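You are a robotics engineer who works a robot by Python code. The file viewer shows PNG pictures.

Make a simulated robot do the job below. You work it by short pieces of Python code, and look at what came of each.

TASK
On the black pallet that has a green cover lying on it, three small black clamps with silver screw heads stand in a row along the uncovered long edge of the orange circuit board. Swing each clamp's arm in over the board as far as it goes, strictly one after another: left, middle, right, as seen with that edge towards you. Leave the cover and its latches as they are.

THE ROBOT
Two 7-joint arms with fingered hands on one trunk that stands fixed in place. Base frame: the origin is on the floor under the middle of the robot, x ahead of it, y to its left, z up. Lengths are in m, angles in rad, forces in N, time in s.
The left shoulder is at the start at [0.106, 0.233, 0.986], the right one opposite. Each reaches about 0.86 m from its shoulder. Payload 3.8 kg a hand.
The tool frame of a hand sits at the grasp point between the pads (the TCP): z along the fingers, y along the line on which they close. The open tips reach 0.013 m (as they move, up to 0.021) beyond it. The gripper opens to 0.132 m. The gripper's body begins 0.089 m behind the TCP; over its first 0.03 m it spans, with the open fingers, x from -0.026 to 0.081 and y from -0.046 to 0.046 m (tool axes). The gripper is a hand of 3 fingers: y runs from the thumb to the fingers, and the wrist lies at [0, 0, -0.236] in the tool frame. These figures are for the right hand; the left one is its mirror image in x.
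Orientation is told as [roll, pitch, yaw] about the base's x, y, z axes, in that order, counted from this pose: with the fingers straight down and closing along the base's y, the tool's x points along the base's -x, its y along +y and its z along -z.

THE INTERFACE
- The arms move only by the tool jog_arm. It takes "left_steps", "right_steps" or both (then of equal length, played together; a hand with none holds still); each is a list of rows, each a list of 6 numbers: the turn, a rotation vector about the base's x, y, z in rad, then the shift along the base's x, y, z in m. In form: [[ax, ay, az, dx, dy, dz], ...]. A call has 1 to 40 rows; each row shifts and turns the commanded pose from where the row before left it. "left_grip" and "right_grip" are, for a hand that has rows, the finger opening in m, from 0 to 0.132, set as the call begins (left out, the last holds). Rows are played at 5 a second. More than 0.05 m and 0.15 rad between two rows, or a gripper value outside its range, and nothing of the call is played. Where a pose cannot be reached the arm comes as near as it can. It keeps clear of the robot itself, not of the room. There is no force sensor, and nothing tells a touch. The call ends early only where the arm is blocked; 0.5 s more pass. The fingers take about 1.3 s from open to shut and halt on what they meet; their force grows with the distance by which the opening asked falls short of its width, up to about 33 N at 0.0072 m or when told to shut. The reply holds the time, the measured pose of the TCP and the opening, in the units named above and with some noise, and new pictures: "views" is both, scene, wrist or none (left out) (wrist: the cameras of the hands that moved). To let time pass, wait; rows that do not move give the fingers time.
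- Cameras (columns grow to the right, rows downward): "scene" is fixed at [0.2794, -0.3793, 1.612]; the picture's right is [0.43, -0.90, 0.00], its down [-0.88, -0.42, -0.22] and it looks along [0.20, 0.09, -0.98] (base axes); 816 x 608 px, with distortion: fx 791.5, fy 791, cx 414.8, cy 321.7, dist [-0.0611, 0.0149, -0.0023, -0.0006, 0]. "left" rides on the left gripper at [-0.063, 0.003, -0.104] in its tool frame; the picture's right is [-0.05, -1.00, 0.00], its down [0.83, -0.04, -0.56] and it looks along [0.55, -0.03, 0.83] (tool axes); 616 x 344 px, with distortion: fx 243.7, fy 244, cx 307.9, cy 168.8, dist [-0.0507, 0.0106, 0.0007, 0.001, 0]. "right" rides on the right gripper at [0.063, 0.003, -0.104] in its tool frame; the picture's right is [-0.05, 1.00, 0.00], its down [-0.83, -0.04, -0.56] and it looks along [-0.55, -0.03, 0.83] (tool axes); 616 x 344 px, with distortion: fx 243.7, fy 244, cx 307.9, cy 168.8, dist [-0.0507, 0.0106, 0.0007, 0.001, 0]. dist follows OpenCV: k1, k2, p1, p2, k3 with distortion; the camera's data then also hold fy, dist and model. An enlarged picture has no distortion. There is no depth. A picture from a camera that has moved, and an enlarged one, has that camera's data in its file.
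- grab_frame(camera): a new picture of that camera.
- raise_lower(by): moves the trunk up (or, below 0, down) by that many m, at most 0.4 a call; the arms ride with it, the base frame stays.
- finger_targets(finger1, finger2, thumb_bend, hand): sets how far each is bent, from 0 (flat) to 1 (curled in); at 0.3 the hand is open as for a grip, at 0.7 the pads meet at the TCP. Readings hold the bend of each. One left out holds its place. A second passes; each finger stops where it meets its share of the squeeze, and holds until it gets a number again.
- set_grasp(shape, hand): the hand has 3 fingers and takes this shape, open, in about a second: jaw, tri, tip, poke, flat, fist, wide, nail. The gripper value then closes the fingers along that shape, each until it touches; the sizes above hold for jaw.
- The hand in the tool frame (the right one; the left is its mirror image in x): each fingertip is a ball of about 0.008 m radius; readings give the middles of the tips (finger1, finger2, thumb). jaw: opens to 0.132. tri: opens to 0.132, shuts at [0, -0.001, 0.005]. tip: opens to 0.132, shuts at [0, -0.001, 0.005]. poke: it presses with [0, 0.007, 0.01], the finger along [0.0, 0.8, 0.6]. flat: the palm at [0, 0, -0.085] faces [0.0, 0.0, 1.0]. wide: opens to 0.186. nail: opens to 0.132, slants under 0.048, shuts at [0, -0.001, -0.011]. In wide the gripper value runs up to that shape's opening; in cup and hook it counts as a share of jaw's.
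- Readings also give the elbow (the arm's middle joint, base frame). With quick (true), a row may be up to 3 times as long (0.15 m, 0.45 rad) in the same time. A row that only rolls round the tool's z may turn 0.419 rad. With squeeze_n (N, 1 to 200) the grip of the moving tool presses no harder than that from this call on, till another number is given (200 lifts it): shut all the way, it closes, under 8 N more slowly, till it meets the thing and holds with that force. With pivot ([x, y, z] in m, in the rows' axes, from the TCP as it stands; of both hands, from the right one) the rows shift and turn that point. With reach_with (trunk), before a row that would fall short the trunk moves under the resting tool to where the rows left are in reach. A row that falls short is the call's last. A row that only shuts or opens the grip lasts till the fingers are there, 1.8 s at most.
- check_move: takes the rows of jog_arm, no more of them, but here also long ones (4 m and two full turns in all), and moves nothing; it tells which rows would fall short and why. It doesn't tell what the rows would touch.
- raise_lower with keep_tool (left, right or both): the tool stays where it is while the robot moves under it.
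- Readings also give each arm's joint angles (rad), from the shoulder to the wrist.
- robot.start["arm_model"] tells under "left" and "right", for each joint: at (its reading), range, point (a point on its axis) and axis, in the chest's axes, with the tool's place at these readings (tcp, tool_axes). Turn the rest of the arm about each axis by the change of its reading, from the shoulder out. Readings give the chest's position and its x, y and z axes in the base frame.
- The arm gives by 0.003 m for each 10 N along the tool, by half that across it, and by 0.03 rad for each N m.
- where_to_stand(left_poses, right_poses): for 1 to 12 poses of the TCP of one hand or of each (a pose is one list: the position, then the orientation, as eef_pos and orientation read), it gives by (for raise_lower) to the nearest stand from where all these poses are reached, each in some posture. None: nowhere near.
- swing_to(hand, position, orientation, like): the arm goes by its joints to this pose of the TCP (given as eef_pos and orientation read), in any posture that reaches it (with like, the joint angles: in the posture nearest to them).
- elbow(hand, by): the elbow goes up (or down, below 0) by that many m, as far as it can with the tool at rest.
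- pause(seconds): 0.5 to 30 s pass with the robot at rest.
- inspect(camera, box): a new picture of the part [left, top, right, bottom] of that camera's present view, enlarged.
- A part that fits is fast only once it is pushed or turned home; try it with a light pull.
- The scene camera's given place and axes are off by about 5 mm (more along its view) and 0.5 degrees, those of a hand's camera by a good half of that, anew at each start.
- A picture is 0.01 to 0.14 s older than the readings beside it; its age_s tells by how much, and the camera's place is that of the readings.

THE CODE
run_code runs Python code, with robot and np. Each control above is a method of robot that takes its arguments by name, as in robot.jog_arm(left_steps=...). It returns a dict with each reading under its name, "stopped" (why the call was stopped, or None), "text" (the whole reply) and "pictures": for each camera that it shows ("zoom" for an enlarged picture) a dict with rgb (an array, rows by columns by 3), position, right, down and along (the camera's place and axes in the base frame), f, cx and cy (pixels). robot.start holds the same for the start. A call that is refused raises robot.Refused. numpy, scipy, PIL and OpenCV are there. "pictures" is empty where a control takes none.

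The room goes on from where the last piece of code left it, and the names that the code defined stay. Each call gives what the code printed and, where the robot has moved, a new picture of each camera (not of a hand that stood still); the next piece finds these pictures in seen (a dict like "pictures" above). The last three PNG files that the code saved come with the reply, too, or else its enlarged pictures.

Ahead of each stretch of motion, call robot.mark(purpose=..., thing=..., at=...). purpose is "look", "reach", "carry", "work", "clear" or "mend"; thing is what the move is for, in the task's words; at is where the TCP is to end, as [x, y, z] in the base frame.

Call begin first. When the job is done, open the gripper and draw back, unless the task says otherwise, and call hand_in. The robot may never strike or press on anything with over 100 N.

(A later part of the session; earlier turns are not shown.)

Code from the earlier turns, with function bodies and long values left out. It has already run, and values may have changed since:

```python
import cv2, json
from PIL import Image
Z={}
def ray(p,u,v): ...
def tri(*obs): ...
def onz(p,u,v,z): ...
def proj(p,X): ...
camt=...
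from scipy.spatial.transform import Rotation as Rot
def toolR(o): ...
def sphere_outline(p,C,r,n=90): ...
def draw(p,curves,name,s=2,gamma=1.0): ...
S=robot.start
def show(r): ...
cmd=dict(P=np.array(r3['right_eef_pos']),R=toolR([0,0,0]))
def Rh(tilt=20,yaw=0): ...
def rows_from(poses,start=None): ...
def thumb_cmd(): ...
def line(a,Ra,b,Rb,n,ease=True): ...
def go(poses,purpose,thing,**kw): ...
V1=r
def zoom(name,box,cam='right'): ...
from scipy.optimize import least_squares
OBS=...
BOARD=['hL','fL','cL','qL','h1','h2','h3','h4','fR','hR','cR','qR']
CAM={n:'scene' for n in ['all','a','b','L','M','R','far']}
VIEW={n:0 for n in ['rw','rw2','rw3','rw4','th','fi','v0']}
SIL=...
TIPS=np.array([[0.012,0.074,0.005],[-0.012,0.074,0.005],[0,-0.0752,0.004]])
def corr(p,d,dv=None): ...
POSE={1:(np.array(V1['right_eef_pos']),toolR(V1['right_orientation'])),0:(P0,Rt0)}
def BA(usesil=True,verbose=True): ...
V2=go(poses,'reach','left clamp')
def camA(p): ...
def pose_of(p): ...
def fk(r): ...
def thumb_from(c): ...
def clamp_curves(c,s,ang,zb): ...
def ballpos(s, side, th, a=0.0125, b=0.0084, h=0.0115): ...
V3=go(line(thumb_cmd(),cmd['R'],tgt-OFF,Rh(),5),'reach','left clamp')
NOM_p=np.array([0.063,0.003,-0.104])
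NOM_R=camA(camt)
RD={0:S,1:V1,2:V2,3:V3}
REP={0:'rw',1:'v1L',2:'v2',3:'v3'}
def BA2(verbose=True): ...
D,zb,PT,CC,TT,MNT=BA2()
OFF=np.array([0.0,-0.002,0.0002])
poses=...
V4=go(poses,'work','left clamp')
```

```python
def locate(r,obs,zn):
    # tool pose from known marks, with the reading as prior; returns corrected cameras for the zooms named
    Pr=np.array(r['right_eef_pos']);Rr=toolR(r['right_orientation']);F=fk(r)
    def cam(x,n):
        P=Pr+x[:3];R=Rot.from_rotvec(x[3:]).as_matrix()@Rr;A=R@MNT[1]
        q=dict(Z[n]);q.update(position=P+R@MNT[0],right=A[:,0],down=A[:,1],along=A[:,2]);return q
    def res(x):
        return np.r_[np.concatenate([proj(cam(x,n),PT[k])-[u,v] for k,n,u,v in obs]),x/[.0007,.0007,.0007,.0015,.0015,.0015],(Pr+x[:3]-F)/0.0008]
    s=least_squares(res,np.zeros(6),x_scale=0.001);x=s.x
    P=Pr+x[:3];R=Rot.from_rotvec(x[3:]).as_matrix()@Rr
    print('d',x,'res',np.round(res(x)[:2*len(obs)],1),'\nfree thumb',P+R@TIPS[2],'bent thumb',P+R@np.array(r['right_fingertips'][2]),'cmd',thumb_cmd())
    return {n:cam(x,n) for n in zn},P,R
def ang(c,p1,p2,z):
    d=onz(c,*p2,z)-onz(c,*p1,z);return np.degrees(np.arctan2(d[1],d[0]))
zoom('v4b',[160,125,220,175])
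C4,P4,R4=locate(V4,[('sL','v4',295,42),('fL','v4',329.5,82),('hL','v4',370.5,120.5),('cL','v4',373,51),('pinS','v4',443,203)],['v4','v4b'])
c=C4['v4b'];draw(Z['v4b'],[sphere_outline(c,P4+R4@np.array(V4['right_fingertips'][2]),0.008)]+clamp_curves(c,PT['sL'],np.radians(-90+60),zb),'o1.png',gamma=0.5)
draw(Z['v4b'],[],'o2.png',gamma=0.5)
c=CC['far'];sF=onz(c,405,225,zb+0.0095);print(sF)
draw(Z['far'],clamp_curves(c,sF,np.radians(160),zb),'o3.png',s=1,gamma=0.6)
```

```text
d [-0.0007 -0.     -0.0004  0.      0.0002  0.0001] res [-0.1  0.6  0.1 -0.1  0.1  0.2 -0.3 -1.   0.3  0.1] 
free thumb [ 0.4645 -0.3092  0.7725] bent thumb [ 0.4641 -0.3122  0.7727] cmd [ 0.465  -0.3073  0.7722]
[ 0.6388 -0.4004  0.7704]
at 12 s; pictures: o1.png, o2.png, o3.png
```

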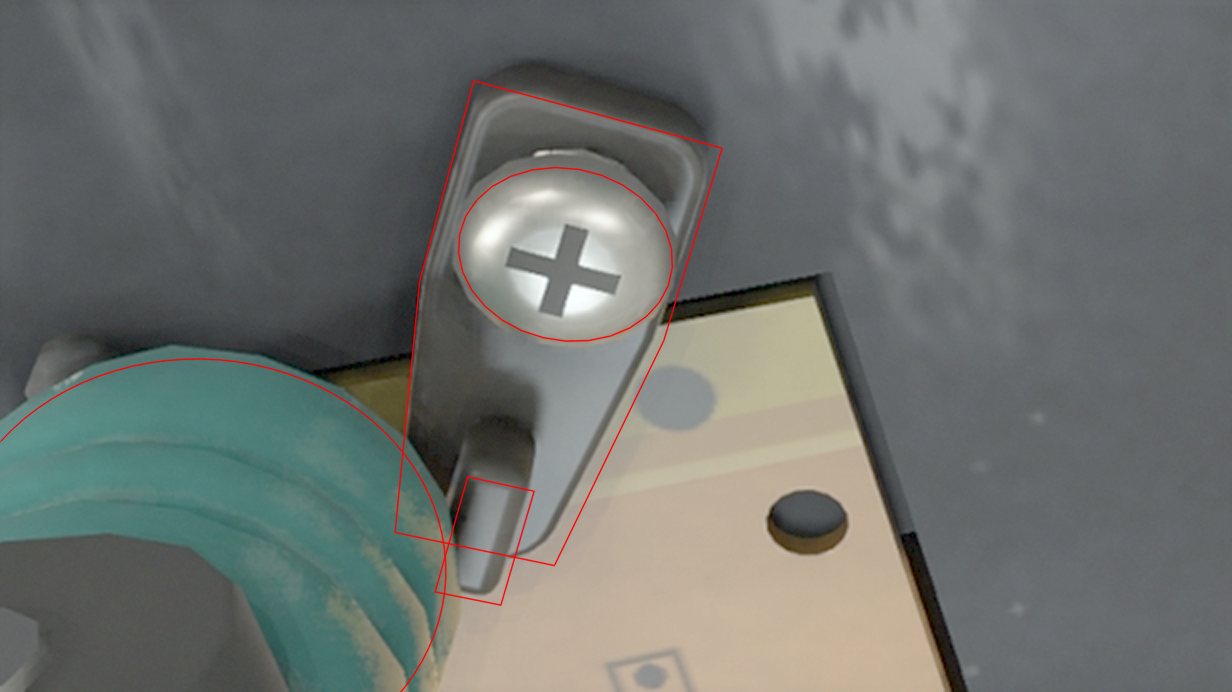

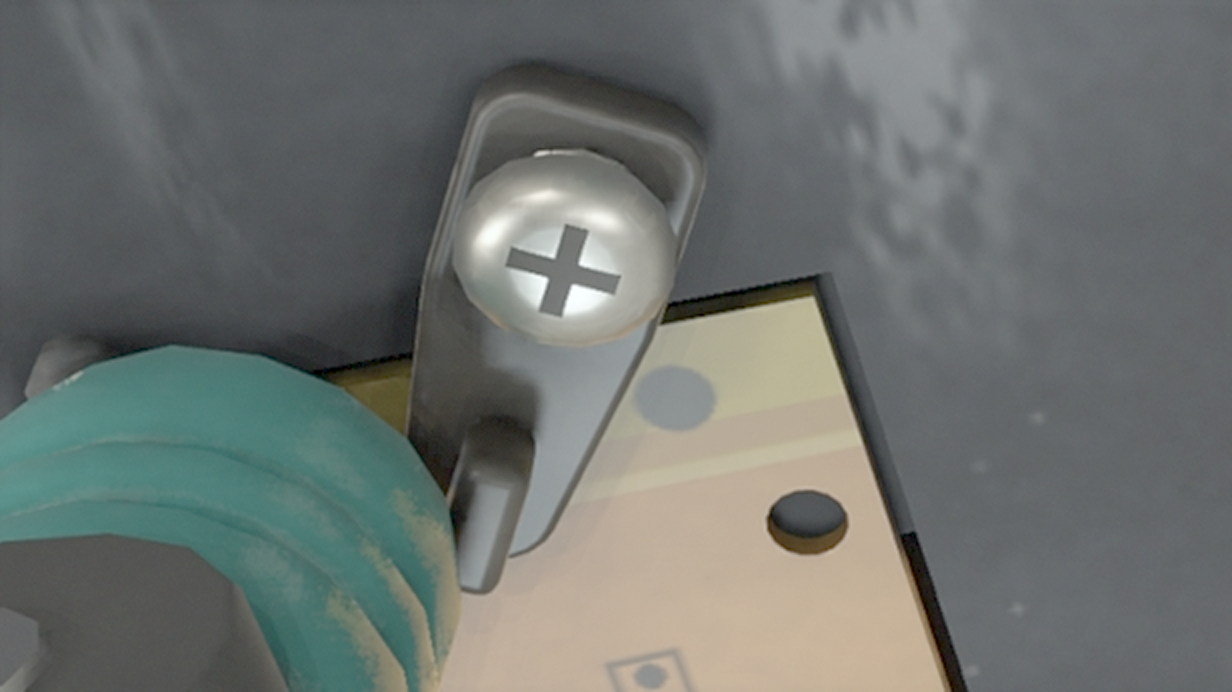

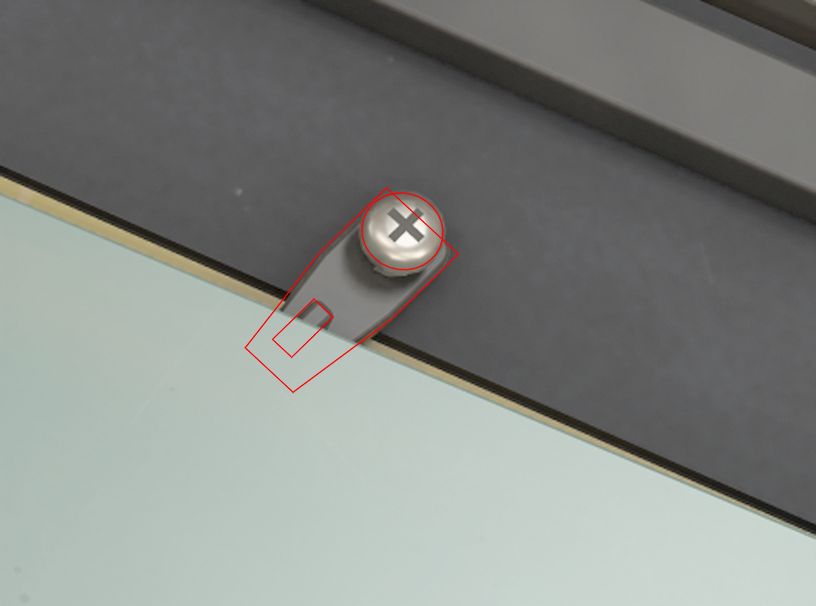

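```python
OFF=np.array([-0.0005,-0.002,0.0003])
poses=[(ballpos(PT['sL'],-1,t,a=0.0128,h=0.0113)+[0,0.003,0]-OFF,Rh()) for t in [67,74,80,85]]
V5=go(poses,'work','left clamp')
zoom('v5',[130,115,250,195]);
```

```text
time 12.8
stopped None
right_eef_pos [0.4676, -0.2341, 0.8032]
right_orientation [0.343, -0.002, -0.001]
right_bend [0.3, 0.3, 0.29]
right_fingertips [[0.012, 0.0739, 0.0048], [-0.0126, 0.0741, 0.005], [0.0001, -0.0757, 0.0038]]
right_joint angles [-0.63, 2.192, 1.218, 1.902, -1.018, 1.122, 2.255]
right_elbow [0.2354, -0.4985, 1.0806]
chest position [0.0591, -0.0001, 0.978]
cmd [ 0.4684 -0.2331  0.8017] err [-0.0008 -0.001   0.0015] rot err [-0.0061 -0.002  -0.001 ]
thumb meas [ 0.4675 -0.3041  0.7742] thumb cmd [ 0.4684 -0.3015  0.7719]
at 13 s; pictures: scene, right, 064_zoom.png
```

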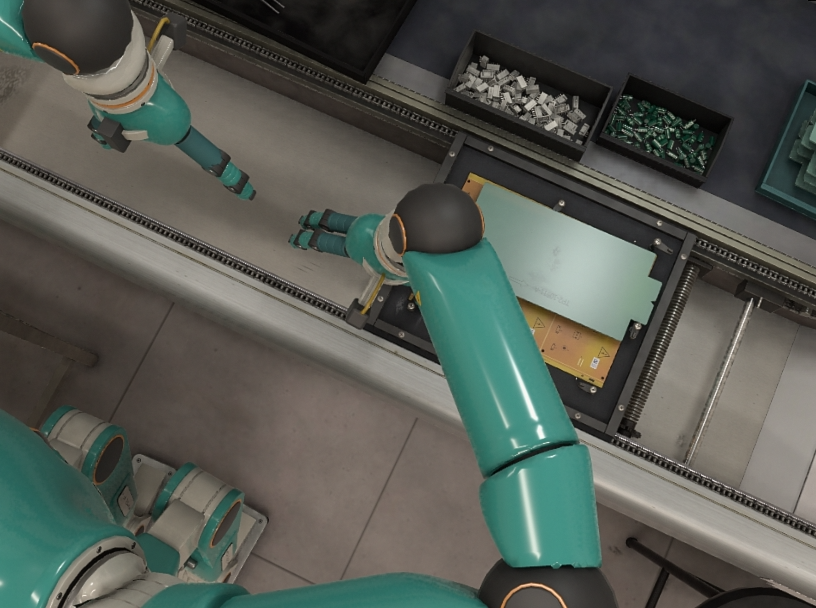

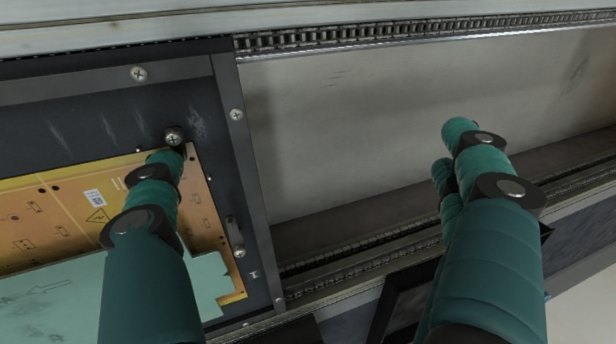

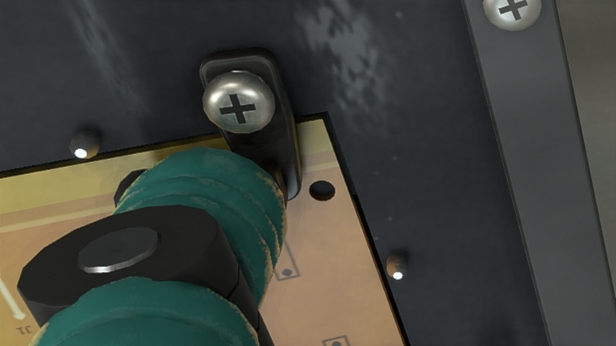

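```python
zoom('v5b',[148,120,208,175])
C5,P5,R5=locate(V5,[('sL','v5',238,109),('pinL','v5',80,153),('hL','v5',322,190.5),('cL','v5',323,119),('pinS','v5',398,275),('F2','v5',513,7)],['v5','v5b'])
c=C5['v5b'];draw(Z['v5b'],[sphere_outline(c,P5+R5@np.array(V5['right_fingertips'][2]),0.008)]+clamp_curves(c,PT['sL'],np.radians(-90+90),zb),'o1.png',gamma=0.5)
draw(Z['v5b'],[],'o2.png',gamma=0.5)
zoom('s5',[385,280,449,328],'scene');draw(Z['s5'],clamp_curves(corr(Z['s5'],D['scene']),PT['sL'],0,zb),'o3.png',s=1,gamma=0.6)
```

```text
d [ 0.0002  0.0001 -0.0002 -0.0005 -0.0002  0.0008] res [-0.5  0.   0.8  0.8  0.   0.5 -0.7 -0.3 -0.1  0.3  0.4 -1.3] 
free thumb [ 0.4679 -0.3035  0.7739] bent thumb [ 0.4678 -0.3041  0.774 ] cmd [ 0.4684 -0.3015  0.7719]
at 13 s; pictures: o1.png, o2.png, o3.png
```

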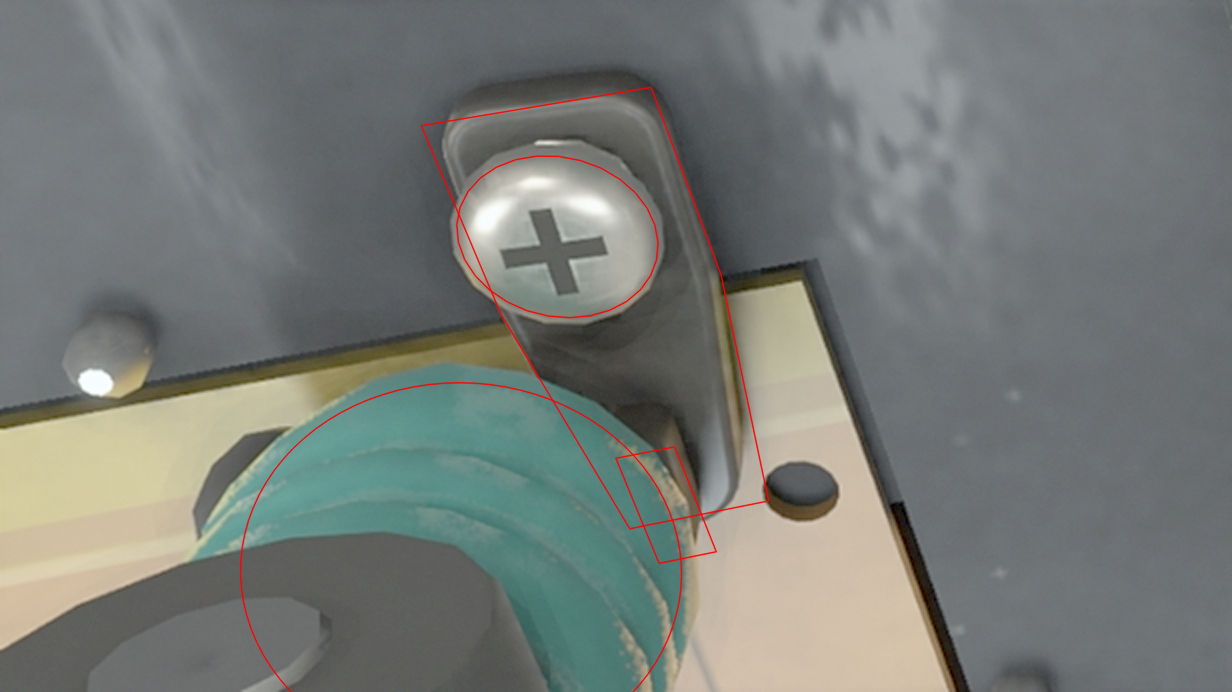

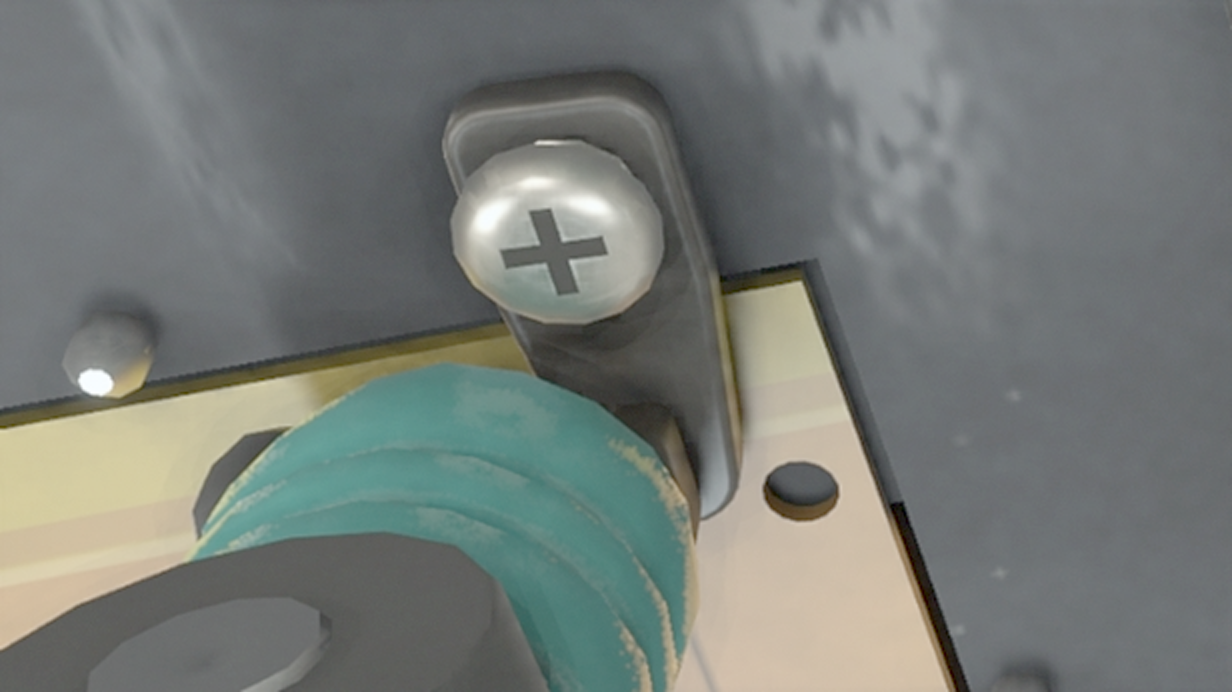

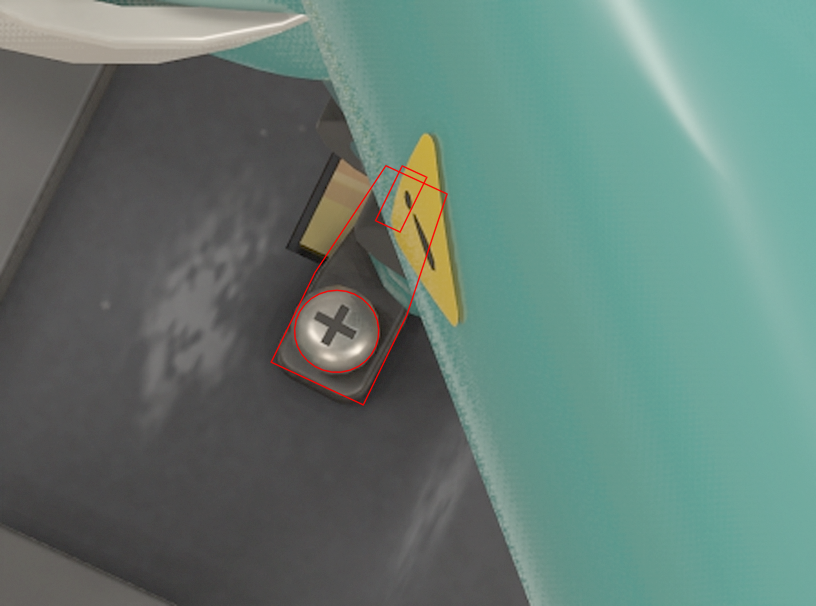

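```python
poses=[(ballpos(PT['sL'],-1,t,a=0.0123,b=0.0086,h=h)+[0,0.003,0]-OFF,Rh()) for t,h in [(90,0.0108),(95,0.0104),(100,0.0102)]]
V6=go(poses,'work','left clamp')
zoom('v6',[130,115,250,195]);zoom('v6b',[143,118,203,173]);
```

```text
time 13.8
stopped None
right_eef_pos [0.4701, -0.2323, 0.8007]
right_orientation [0.342, 0.0, -0.004]
right_bend [0.3, 0.3, 0.31]
right_fingertips [[0.012, 0.0739, 0.0048], [-0.0126, 0.0741, 0.005], [-0.0003, -0.0768, 0.0024]]
right_joint angles [-0.632, 2.204, 1.213, 1.892, -1.014, 1.121, 2.258]
right_elbow [0.2426, -0.493, 1.0803]
chest position [0.0591, -0.0003, 0.978]
cmd [ 0.47   -0.2299  0.8006] err [ 0.0001 -0.0024  0.0001] rot err [-0.0071  0.     -0.004 ]
thumb meas [ 0.4701 -0.3038  0.7727] thumb cmd [ 0.47   -0.2984  0.7708]
at 14 s; pictures: scene, 069_zoom.png, 070_zoom.png
```

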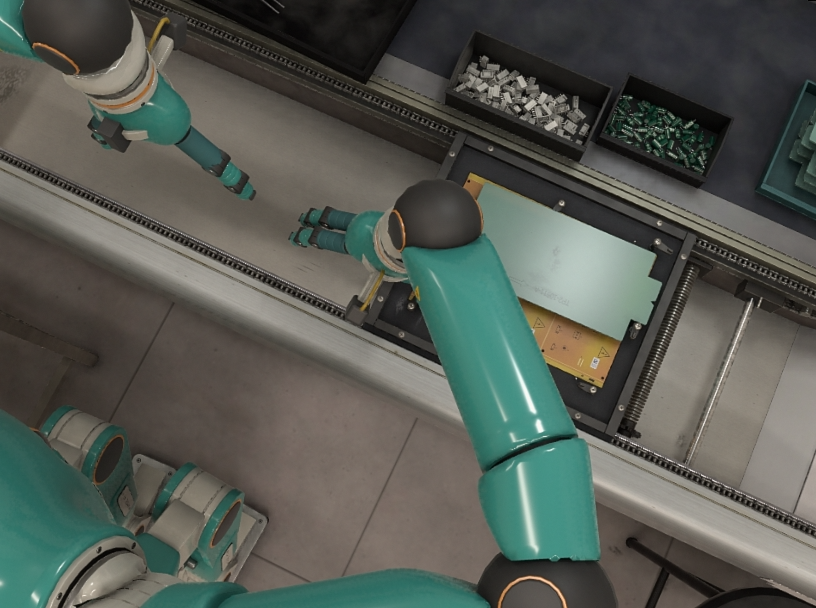

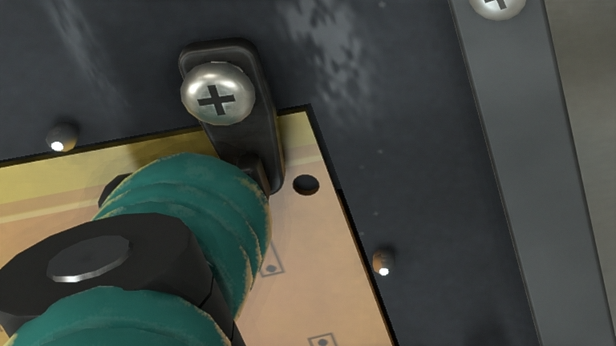

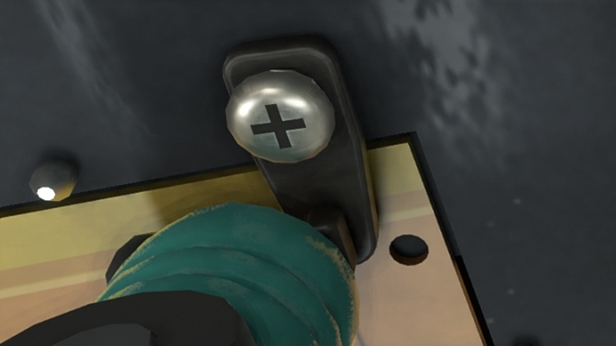

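```python
C6,P6,R6=locate(V6,[('sL','v6',216.5,101),('pinL','v6',57,146),('hL','v6',306,185),('cL','v6',305.5,111.5),('pinS','v6',384,271)],['v6','v6b'])
c=C6['v6b'];draw(Z['v6b'],[sphere_outline(c,P6+R6@np.array(V6['right_fingertips'][2]),0.008)]+clamp_curves(c,PT['sL'],np.radians(-90+90),zb),'o1.png',gamma=0.5)
def ortho(c,ctr,z,half=0.022,res=0.00007):
    n=int(2*half/res);g=(np.arange(n)-n/2)*res
    X=np.stack([ctr[0]-g[:,None]+0*g[None,:],ctr[1]-g[None,:]+0*g[:,None],np.full((n,n),z)],-1)-c['position']
    w=X@c['along'];u=c['cx']+c['f']*(X@c['right'])/w;v=c['cy']+c['f']*(X@c['down'])/w
    return cv2.remap(c['rgb'],u.astype(np.float32),v.astype(np.float32),cv2.INTER_CUBIC)
def cross_angle(c,s):
    im=ortho(c,s,s[2],0.003,0.00003).mean(2);n=im.shape[0];yy,xx=np.mgrid[:n,:n]
    best=None
    def f(x):
        dx=(xx-n/2)*0.03-x[0];dy=(yy-n/2)*0.03-x[1];a=dx*np.cos(x[2])-dy*np.sin(x[2]);b=dx*np.sin(x[2])+dy*np.cos(x[2])
        sg=lambda t:1/(1+np.exp(-t/0.06))
        m=np.maximum(sg(2.0-abs(a))*sg(0.45-abs(b)),sg(2.0-abs(b))*sg(0.45-abs(a)));k=np.hypot(dx,dy)<2.2
        return np.corrcoef(m[k],im[k])[0,1]
    from scipy.optimize import minimize
    for a0 in np.radians([0,30,60]):
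        r=minimize(f,[0,0,a0],method='Nelder-Mead',options=dict(initial_simplex=np.array([[0,0,a0],[.3,0,a0],[0,.3,a0],[0,0,a0+.2]])))
        if best is None or r.fun<best.fun: best=r
    return round((np.degrees(best.x[2])+45)%90-45,1),round(best.fun,2)
for n,c in [('open',CC['v2b']),('v4',C4['v4b']),('v5',C5['v5b']),('v6',C6['v6b'])]: print(n,cross_angle(c,PT['sL']))
print('M',cross_angle(CC['M'],PT['sM']),'R',cross_angle(CC['R'],PT['sR']))
ims=[ortho(c,PT['sL']+[0.005,0,0],zb+0.0032) for c in [C5['v5b'],C6['v6b']]]
Image.fromarray((255*(np.hstack(ims)/255.)**0.5).astype(np.uint8)).save('o2.png')
```

```text
d [ 0.0003 -0.0004  0.0003 -0.0006 -0.0002  0.0005] res [-0.1 -0.7 -0.4  0.8  0.1  0.3 -0.  -0.5  0.5  0.5] 
free thumb [ 0.4702 -0.3022  0.7721] bent thumb [ 0.4705 -0.3043  0.7731] cmd [ 0.47   -0.2984  0.7708]
open (np.float64(0.1), np.float64(-0.77))
v4 (np.float64(-31.0), np.float64(-0.77))
v5 (np.float64(-2.8), np.float64(-0.87))
v6 (np.float64(-2.7), np.float64(-0.87))
M (np.float64(0.1), np.float64(-0.88)) R (np.float64(0.0), np.float64(-0.87))
at 14 s; pictures: o1.png, o2.png
```

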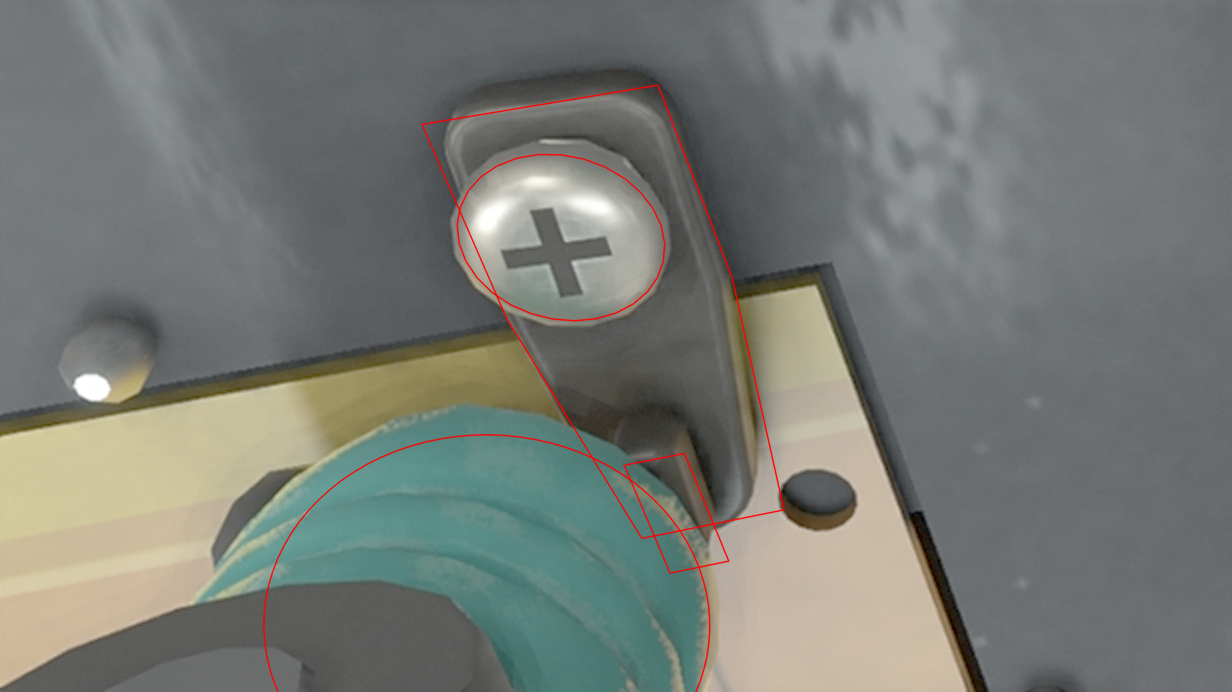

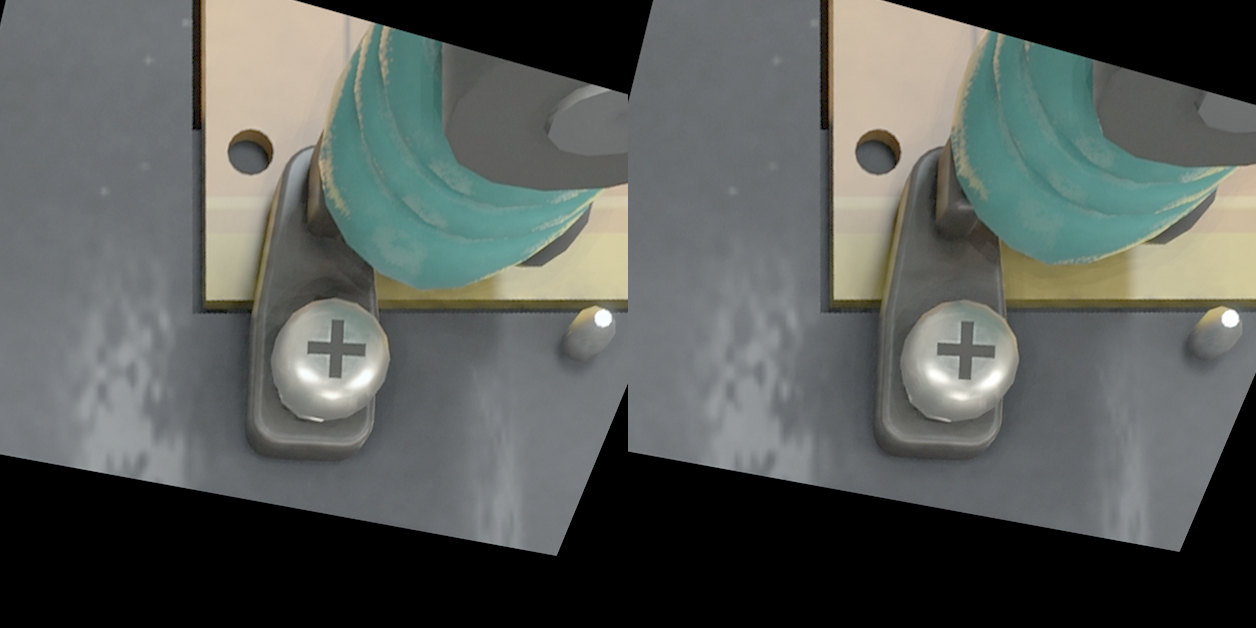

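```python
a=thumb_cmd()
V7=go(line(a,cmd['R'],a+[-0.0008,0.0035,0],Rh(),3,ease=False),'work','left clamp')
zoom('v7',[125,115,245,195]);zoom('v7b',[140,118,200,173]);
```

```text
time 14.9
stopped None
right_eef_pos [0.47, -0.2286, 0.8031]
right_orientation [0.337, -0.003, 0.0]
right_bend [0.3, 0.3, 0.31]
right_fingertips [[0.012, 0.0739, 0.0048], [-0.0126, 0.0741, 0.005], [-0.0003, -0.0718, 0.005]]
right_joint angles [-0.621, 2.21, 1.215, 1.901, -1.018, 1.121, 2.272]
right_elbow [0.2416, -0.4907, 1.0831]
chest position [0.0589, 0.0001, 0.9781]
cmd [ 0.4692 -0.2264  0.8006] err [ 0.0008 -0.0022  0.0025] rot err [-0.0121 -0.003  -0.    ]
thumb meas [ 0.4704 -0.2947  0.7746] thumb cmd [ 0.4692 -0.2949  0.7708]
at 15 s; pictures: scene, right, 073_zoom.png, 074_zoom.png
```

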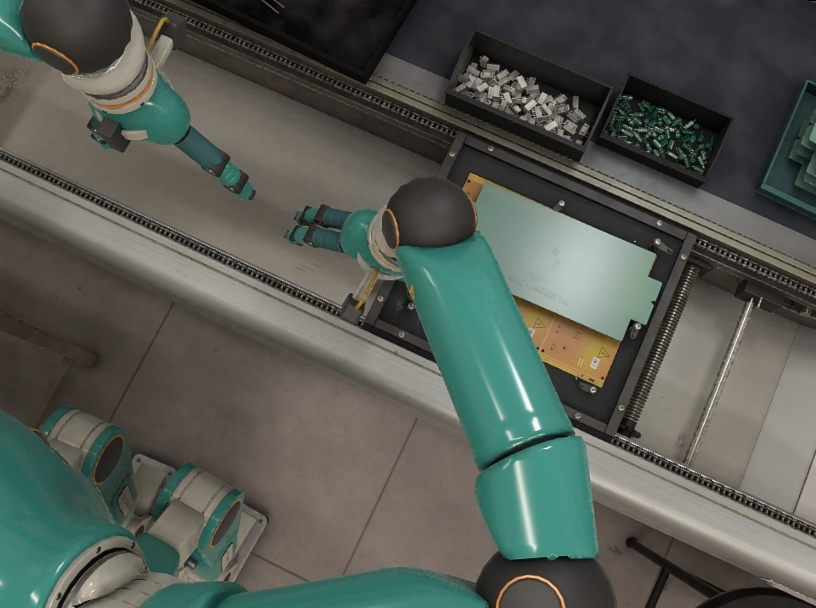

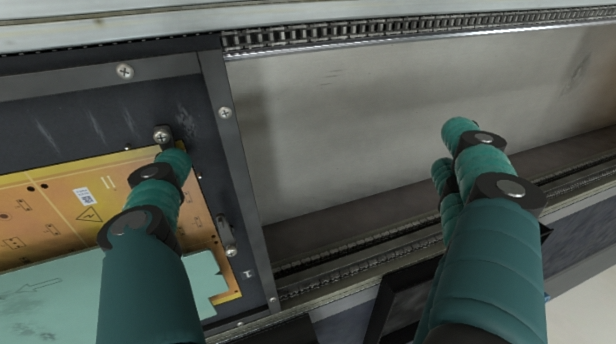

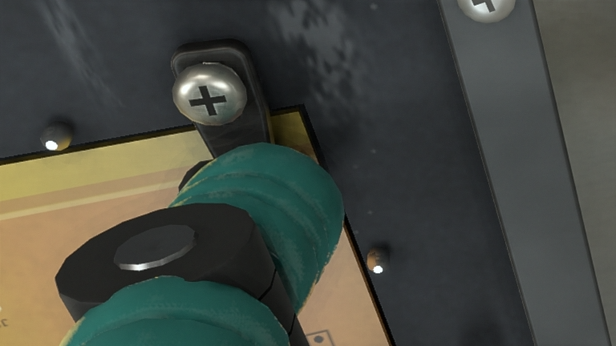

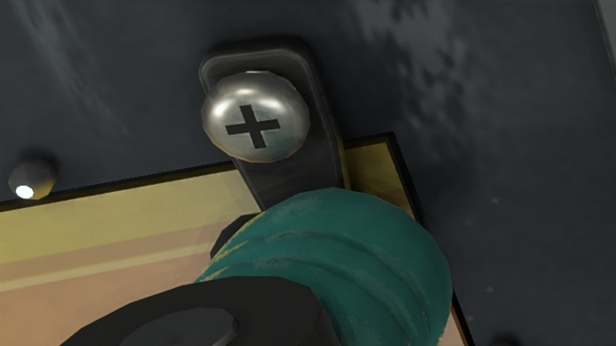

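```python
C7,P7,R7=locate(V7,[('sL','v7',207.5,101),('pinL','v7',51.5,145),('cL','v7',298.5,112),('pinS','v7',378,270)],['v7','v7b'])
print(cross_angle(C7['v7b'],PT['sL']))
c=C7['v7b'];draw(Z['v7b'],[sphere_outline(c,P7+R7@np.array(V7['right_fingertips'][2]),0.008)]+clamp_curves(c,PT['sL'],np.radians(-90+87),zb),'o1.png',gamma=0.5)
zoom('v7c',[110,135,230,235]);draw(Z['v7c'],[],'o2.png',gamma=0.6)
zoom('lth',[420,125,490,175],'left');draw(Z['lth'],[],'o3.png',gamma=0.6)
```

```text
d [-0.0005  0.      0.0006 -0.0006  0.0001  0.0001] res [ 0.2 -0.1 -0.8  0.6  0.3 -0.6  0.3  0. ] 
free thumb [ 0.4696 -0.2982  0.7751] bent thumb [ 0.4699 -0.2947  0.7752] cmd [ 0.4692 -0.2949  0.7708]
(np.float64(-2.7), np.float64(-0.88))
at 15 s; pictures: o1.png, o2.png, o3.png
```

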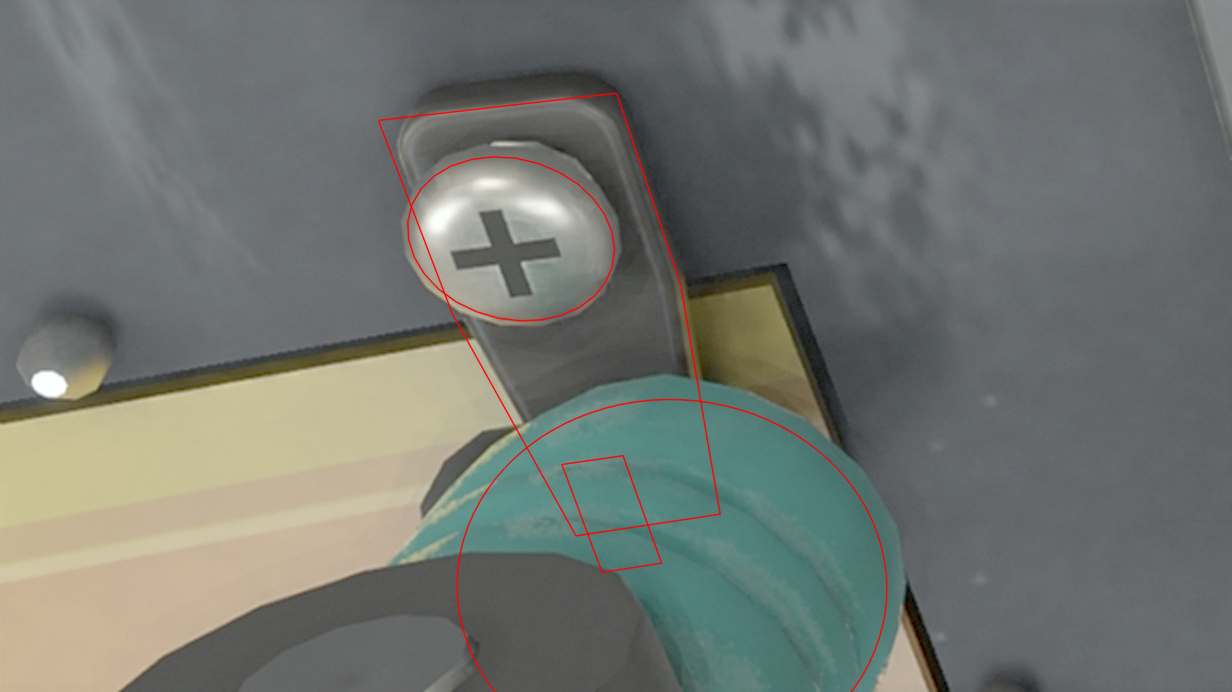

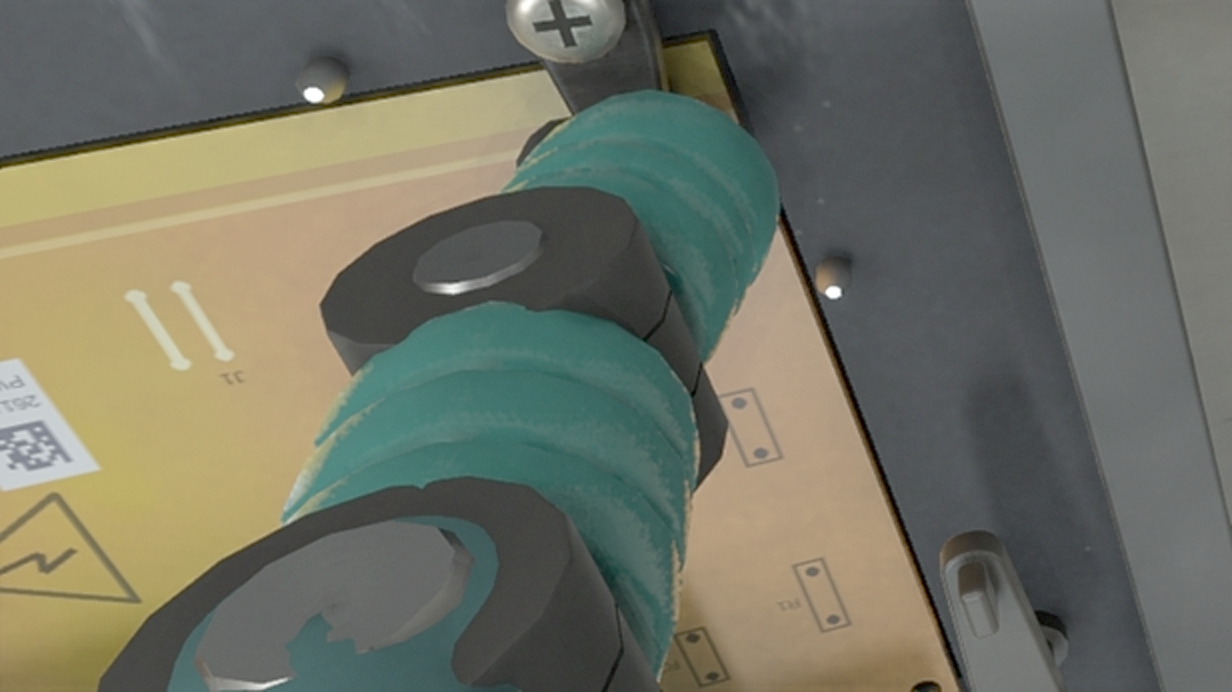

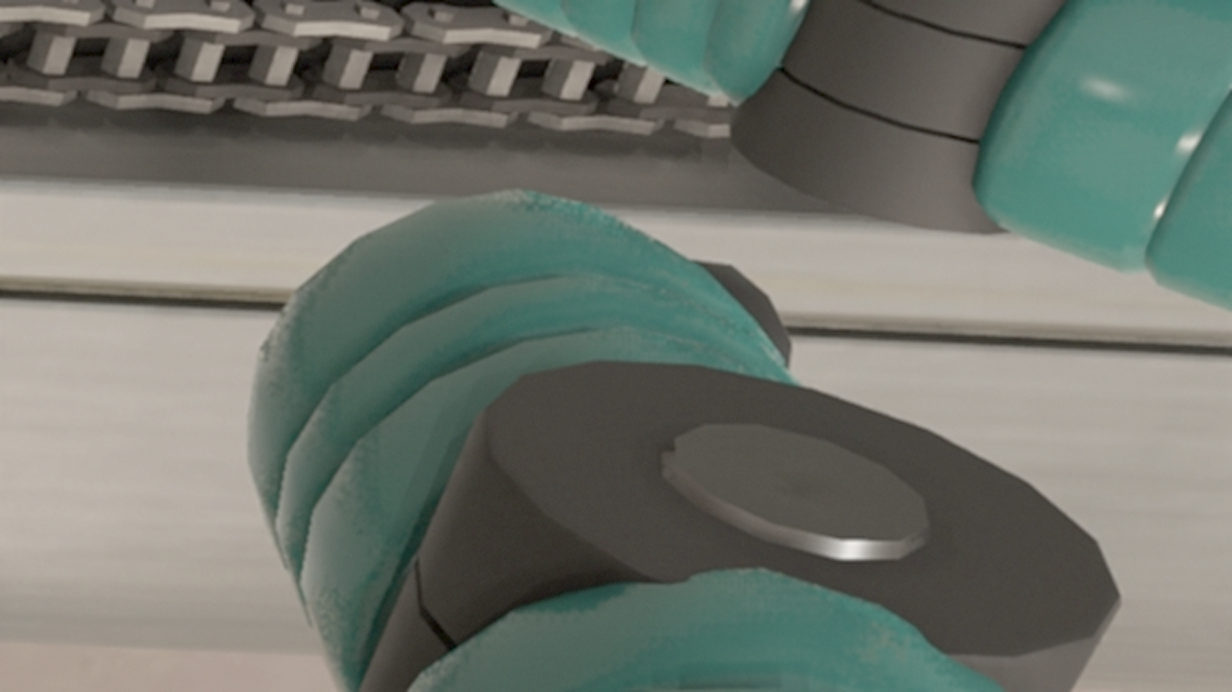

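```python
x=0.4692
pts=[(x,-0.2949,0.776),(x,-0.2955,0.7805),(x,-0.303,0.7805),(x,-0.3088,0.778),(x,-0.3095,0.7728),(x,-0.3088,0.7703),(x,-0.3065,0.770),(x,-0.3042,0.770),(x,-0.302,0.770),(x,-0.3002,0.770)]
V8=go([(np.array(p),Rh()) for p in pts],'mend','left clamp')
zoom('v8',[130,115,250,195]);zoom('v8b',[146,118,206,173]);
```

```text
time 17.4
stopped None
right_eef_pos [0.4693, -0.2325, 0.8012]
right_orientation [0.347, -0.001, -0.003]
right_bend [0.3, 0.3, 0.29]
right_fingertips [[0.012, 0.0739, 0.0048], [-0.0126, 0.0741, 0.005], [-0.0001, -0.0779, 0.003]]
right_joint angles [-0.62, 2.201, 1.194, 1.895, -1.005, 1.11, 2.246]
right_elbow [0.2389, -0.4949, 1.0825]
chest position [0.0592, -0.0003, 0.978]
cmd [ 0.4692 -0.2317  0.7997] err [ 0.0001 -0.0008  0.0015] rot err [-0.0021 -0.001  -0.003 ]
thumb meas [ 0.4692 -0.3047  0.7719] thumb cmd [ 0.4692 -0.3002  0.77  ]
at 17 s; pictures: scene, right, 079_zoom.png, 080_zoom.png
```

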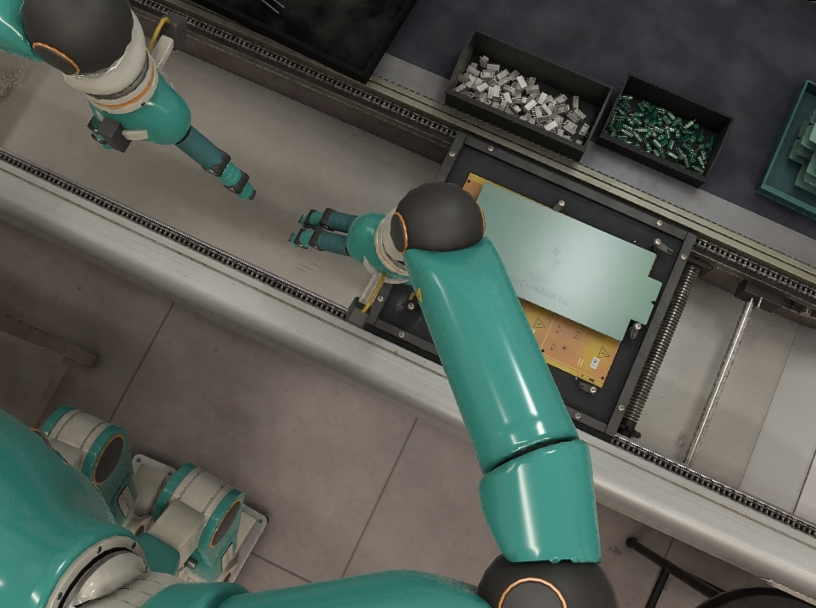

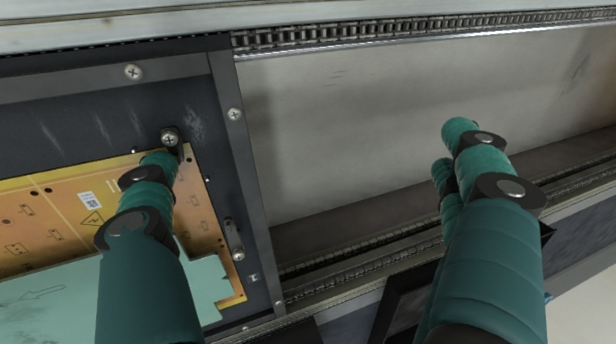

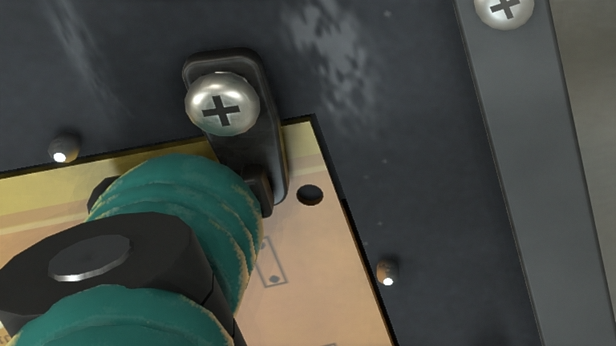

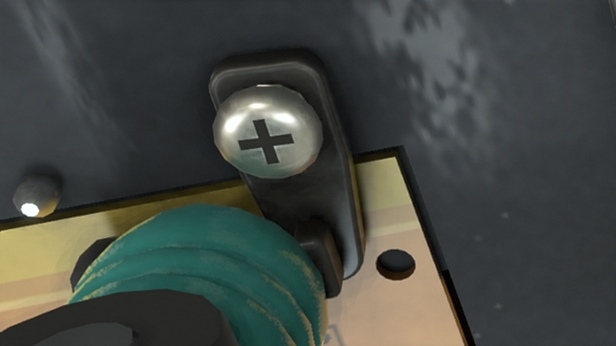

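```python
C8,P8,R8=locate(V8,[('sL','v8',221,111),('pinL','v8',59.5,157),('hL','v8',310,195),('cL','v8',310,121.5),('pinS','v8',387.5,281),('F2','v8',506,5.5)],['v8','v8b'])
print(cross_angle(C8['v8b'],PT['sL']))
c=C8['v8b'];draw(Z['v8b'],[sphere_outline(c,P8+R8@np.array(V8['right_fingertips'][2]),0.008)]+clamp_curves(c,PT['sL'],np.radians(-90+87),zb),'o1.png',gamma=0.5)
```

```text
d [ 0.     -0.0007 -0.0011 -0.0005 -0.0001  0.0016] res [ 0.1  0.4  0.5  0.9 -0.2  0.2 -0.5 -0.5  0.8  0.1 -0.9 -1.1] 
free thumb [ 0.4693 -0.3026  0.7708] bent thumb [ 0.4694 -0.3054  0.7708] cmd [ 0.4692 -0.3002  0.77  ]
(np.float64(-2.9), np.float64(-0.88))
at 17 s; pictures: o1.png
```

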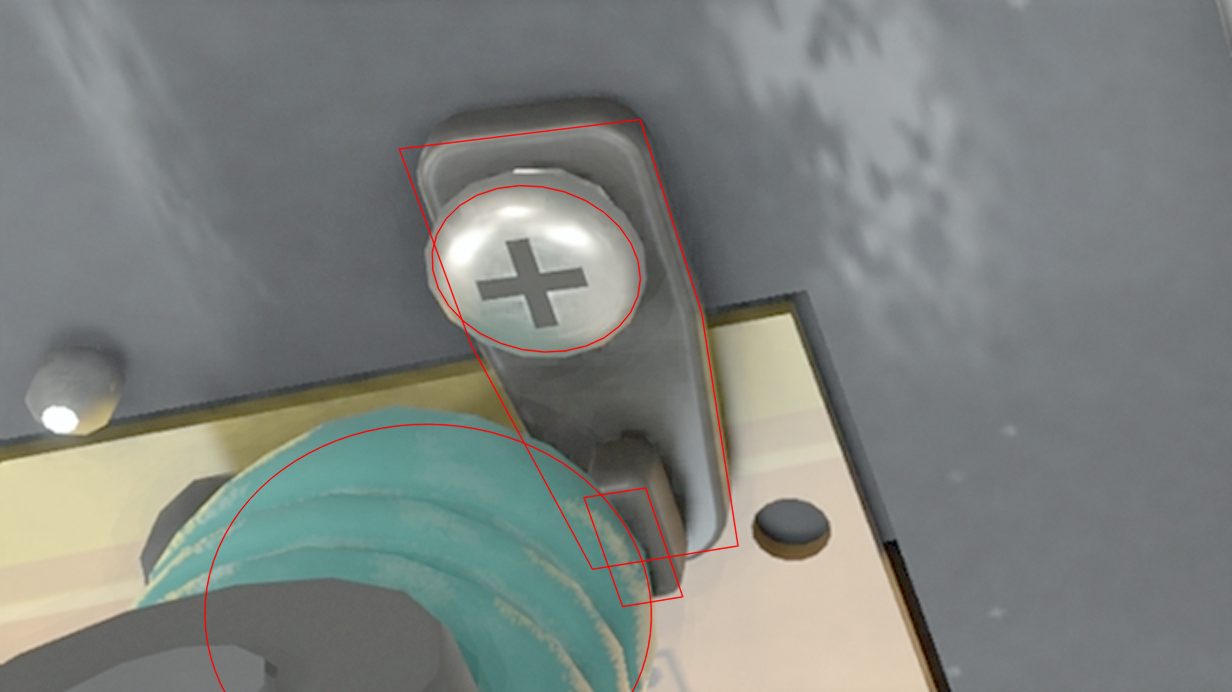

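```python
V9=go([(np.array([x,y,0.7698]),Rh()) for y in (-0.2986,-0.2972)],'work','left clamp')
zoom('v9',[125,115,245,195]);zoom('v9b',[142,118,202,173]);
```

```text
time 18.3
stopped None
right_eef_pos [0.4696, -0.2327, 0.7997]
right_orientation [0.341, -0.002, 0.0]
right_bend [0.3, 0.3, 0.31]
right_fingertips [[0.012, 0.0739, 0.0048], [-0.0126, 0.0741, 0.005], [0.0, -0.0769, 0.0029]]
right_joint angles [-0.614, 2.203, 1.192, 1.899, -1.011, 1.112, 2.253]
right_elbow [0.2387, -0.4939, 1.084]
chest position [0.0591, -0.0004, 0.978]
cmd [ 0.4692 -0.2287  0.7995] err [ 0.0004 -0.004   0.0002] rot err [-0.0081 -0.002  -0.    ]
thumb meas [ 0.4697 -0.3042  0.7712] thumb cmd [ 0.4692 -0.2972  0.7698]
at 18 s; pictures: scene, 083_zoom.png, 084_zoom.png
```

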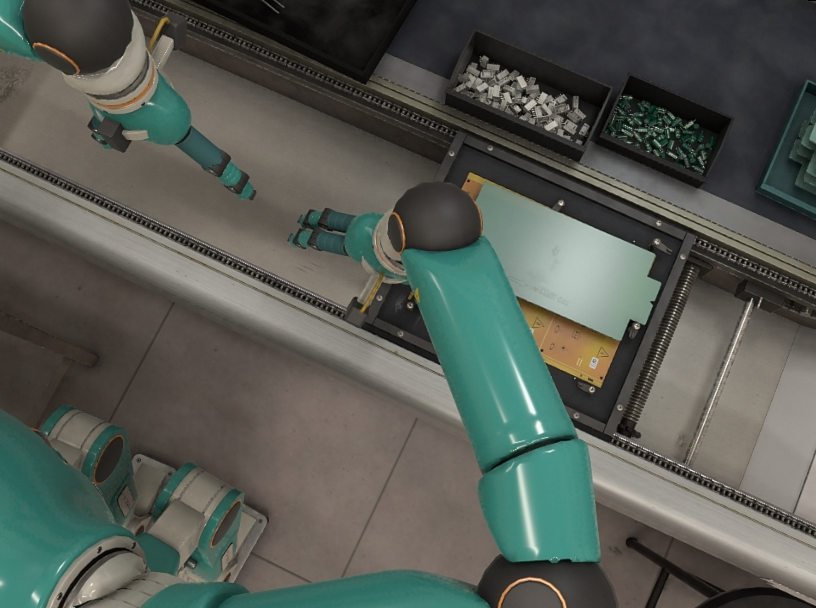

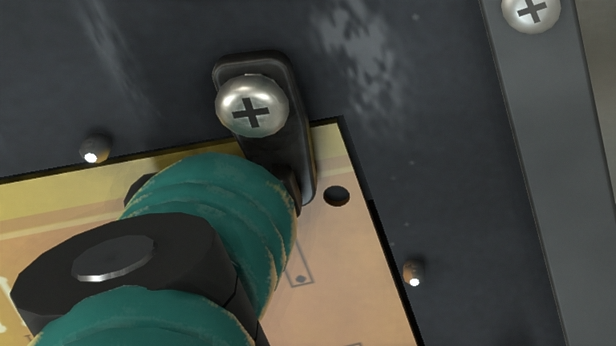

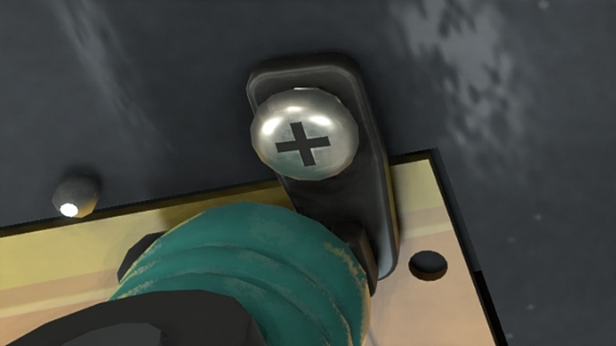

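```python
def shift_scene():
    out=[]
    for n,box,keys in [('R',[555,363,619,411],['sR','pinR','hR','fR']),('far',[530,185,594,233],None)]:
        p=zoom('tmp',box,'scene');a=Z[n]['rgb'].mean(2).astype(np.float32);b=p['rgb'].mean(2).astype(np.float32)
        uv=(602,190) if n=='R' else (405,225);w=45
        t=a[uv[1]-w:uv[1]+w,uv[0]-w:uv[0]+w];m=cv2.matchTemplate(b,t,cv2.TM_CCOEFF_NORMED);_,mx,_,loc=cv2.minMaxLoc(m)
        uv2=(loc[0]+w,loc[1]+w);c=corr(Z[n],D['scene']);d=onz(c,*uv2,zb)-onz(c,*uv,zb);out.append(d);print(n,uv2,round(mx,2),d)
    return out
sh=shift_scene()
print(cross_angle(locate(V9,[('sL','v9',250.5,113),('pinL','v9',90,157),('hL','v9',337,196),('cL','v9',337.5,123),('pinS','v9',414.5,282)],['v9b'])[0]['v9b'],PT['sL']))
```

```text
R (587, 188) 1.0 [-0.0004  0.0013  0.    ]
far (396, 222) 0.99 [-0.0001  0.0009  0.    ]
d [-0.0008 -0.0009  0.0002 -0.0006  0.0003  0.0005] res [-0.8 -0.3 -0.3  1.1  0.4 -0.  -0.  -0.7  0.4 -0.2] 
free thumb [ 0.4689 -0.3031  0.771 ] bent thumb [ 0.4689 -0.3051  0.7715] cmd [ 0.4692 -0.2972  0.7698]
(np.float64(-3.0), np.float64(-0.88))
at 18 s; pictures: 086_zoom.png, 087_zoom.png
```

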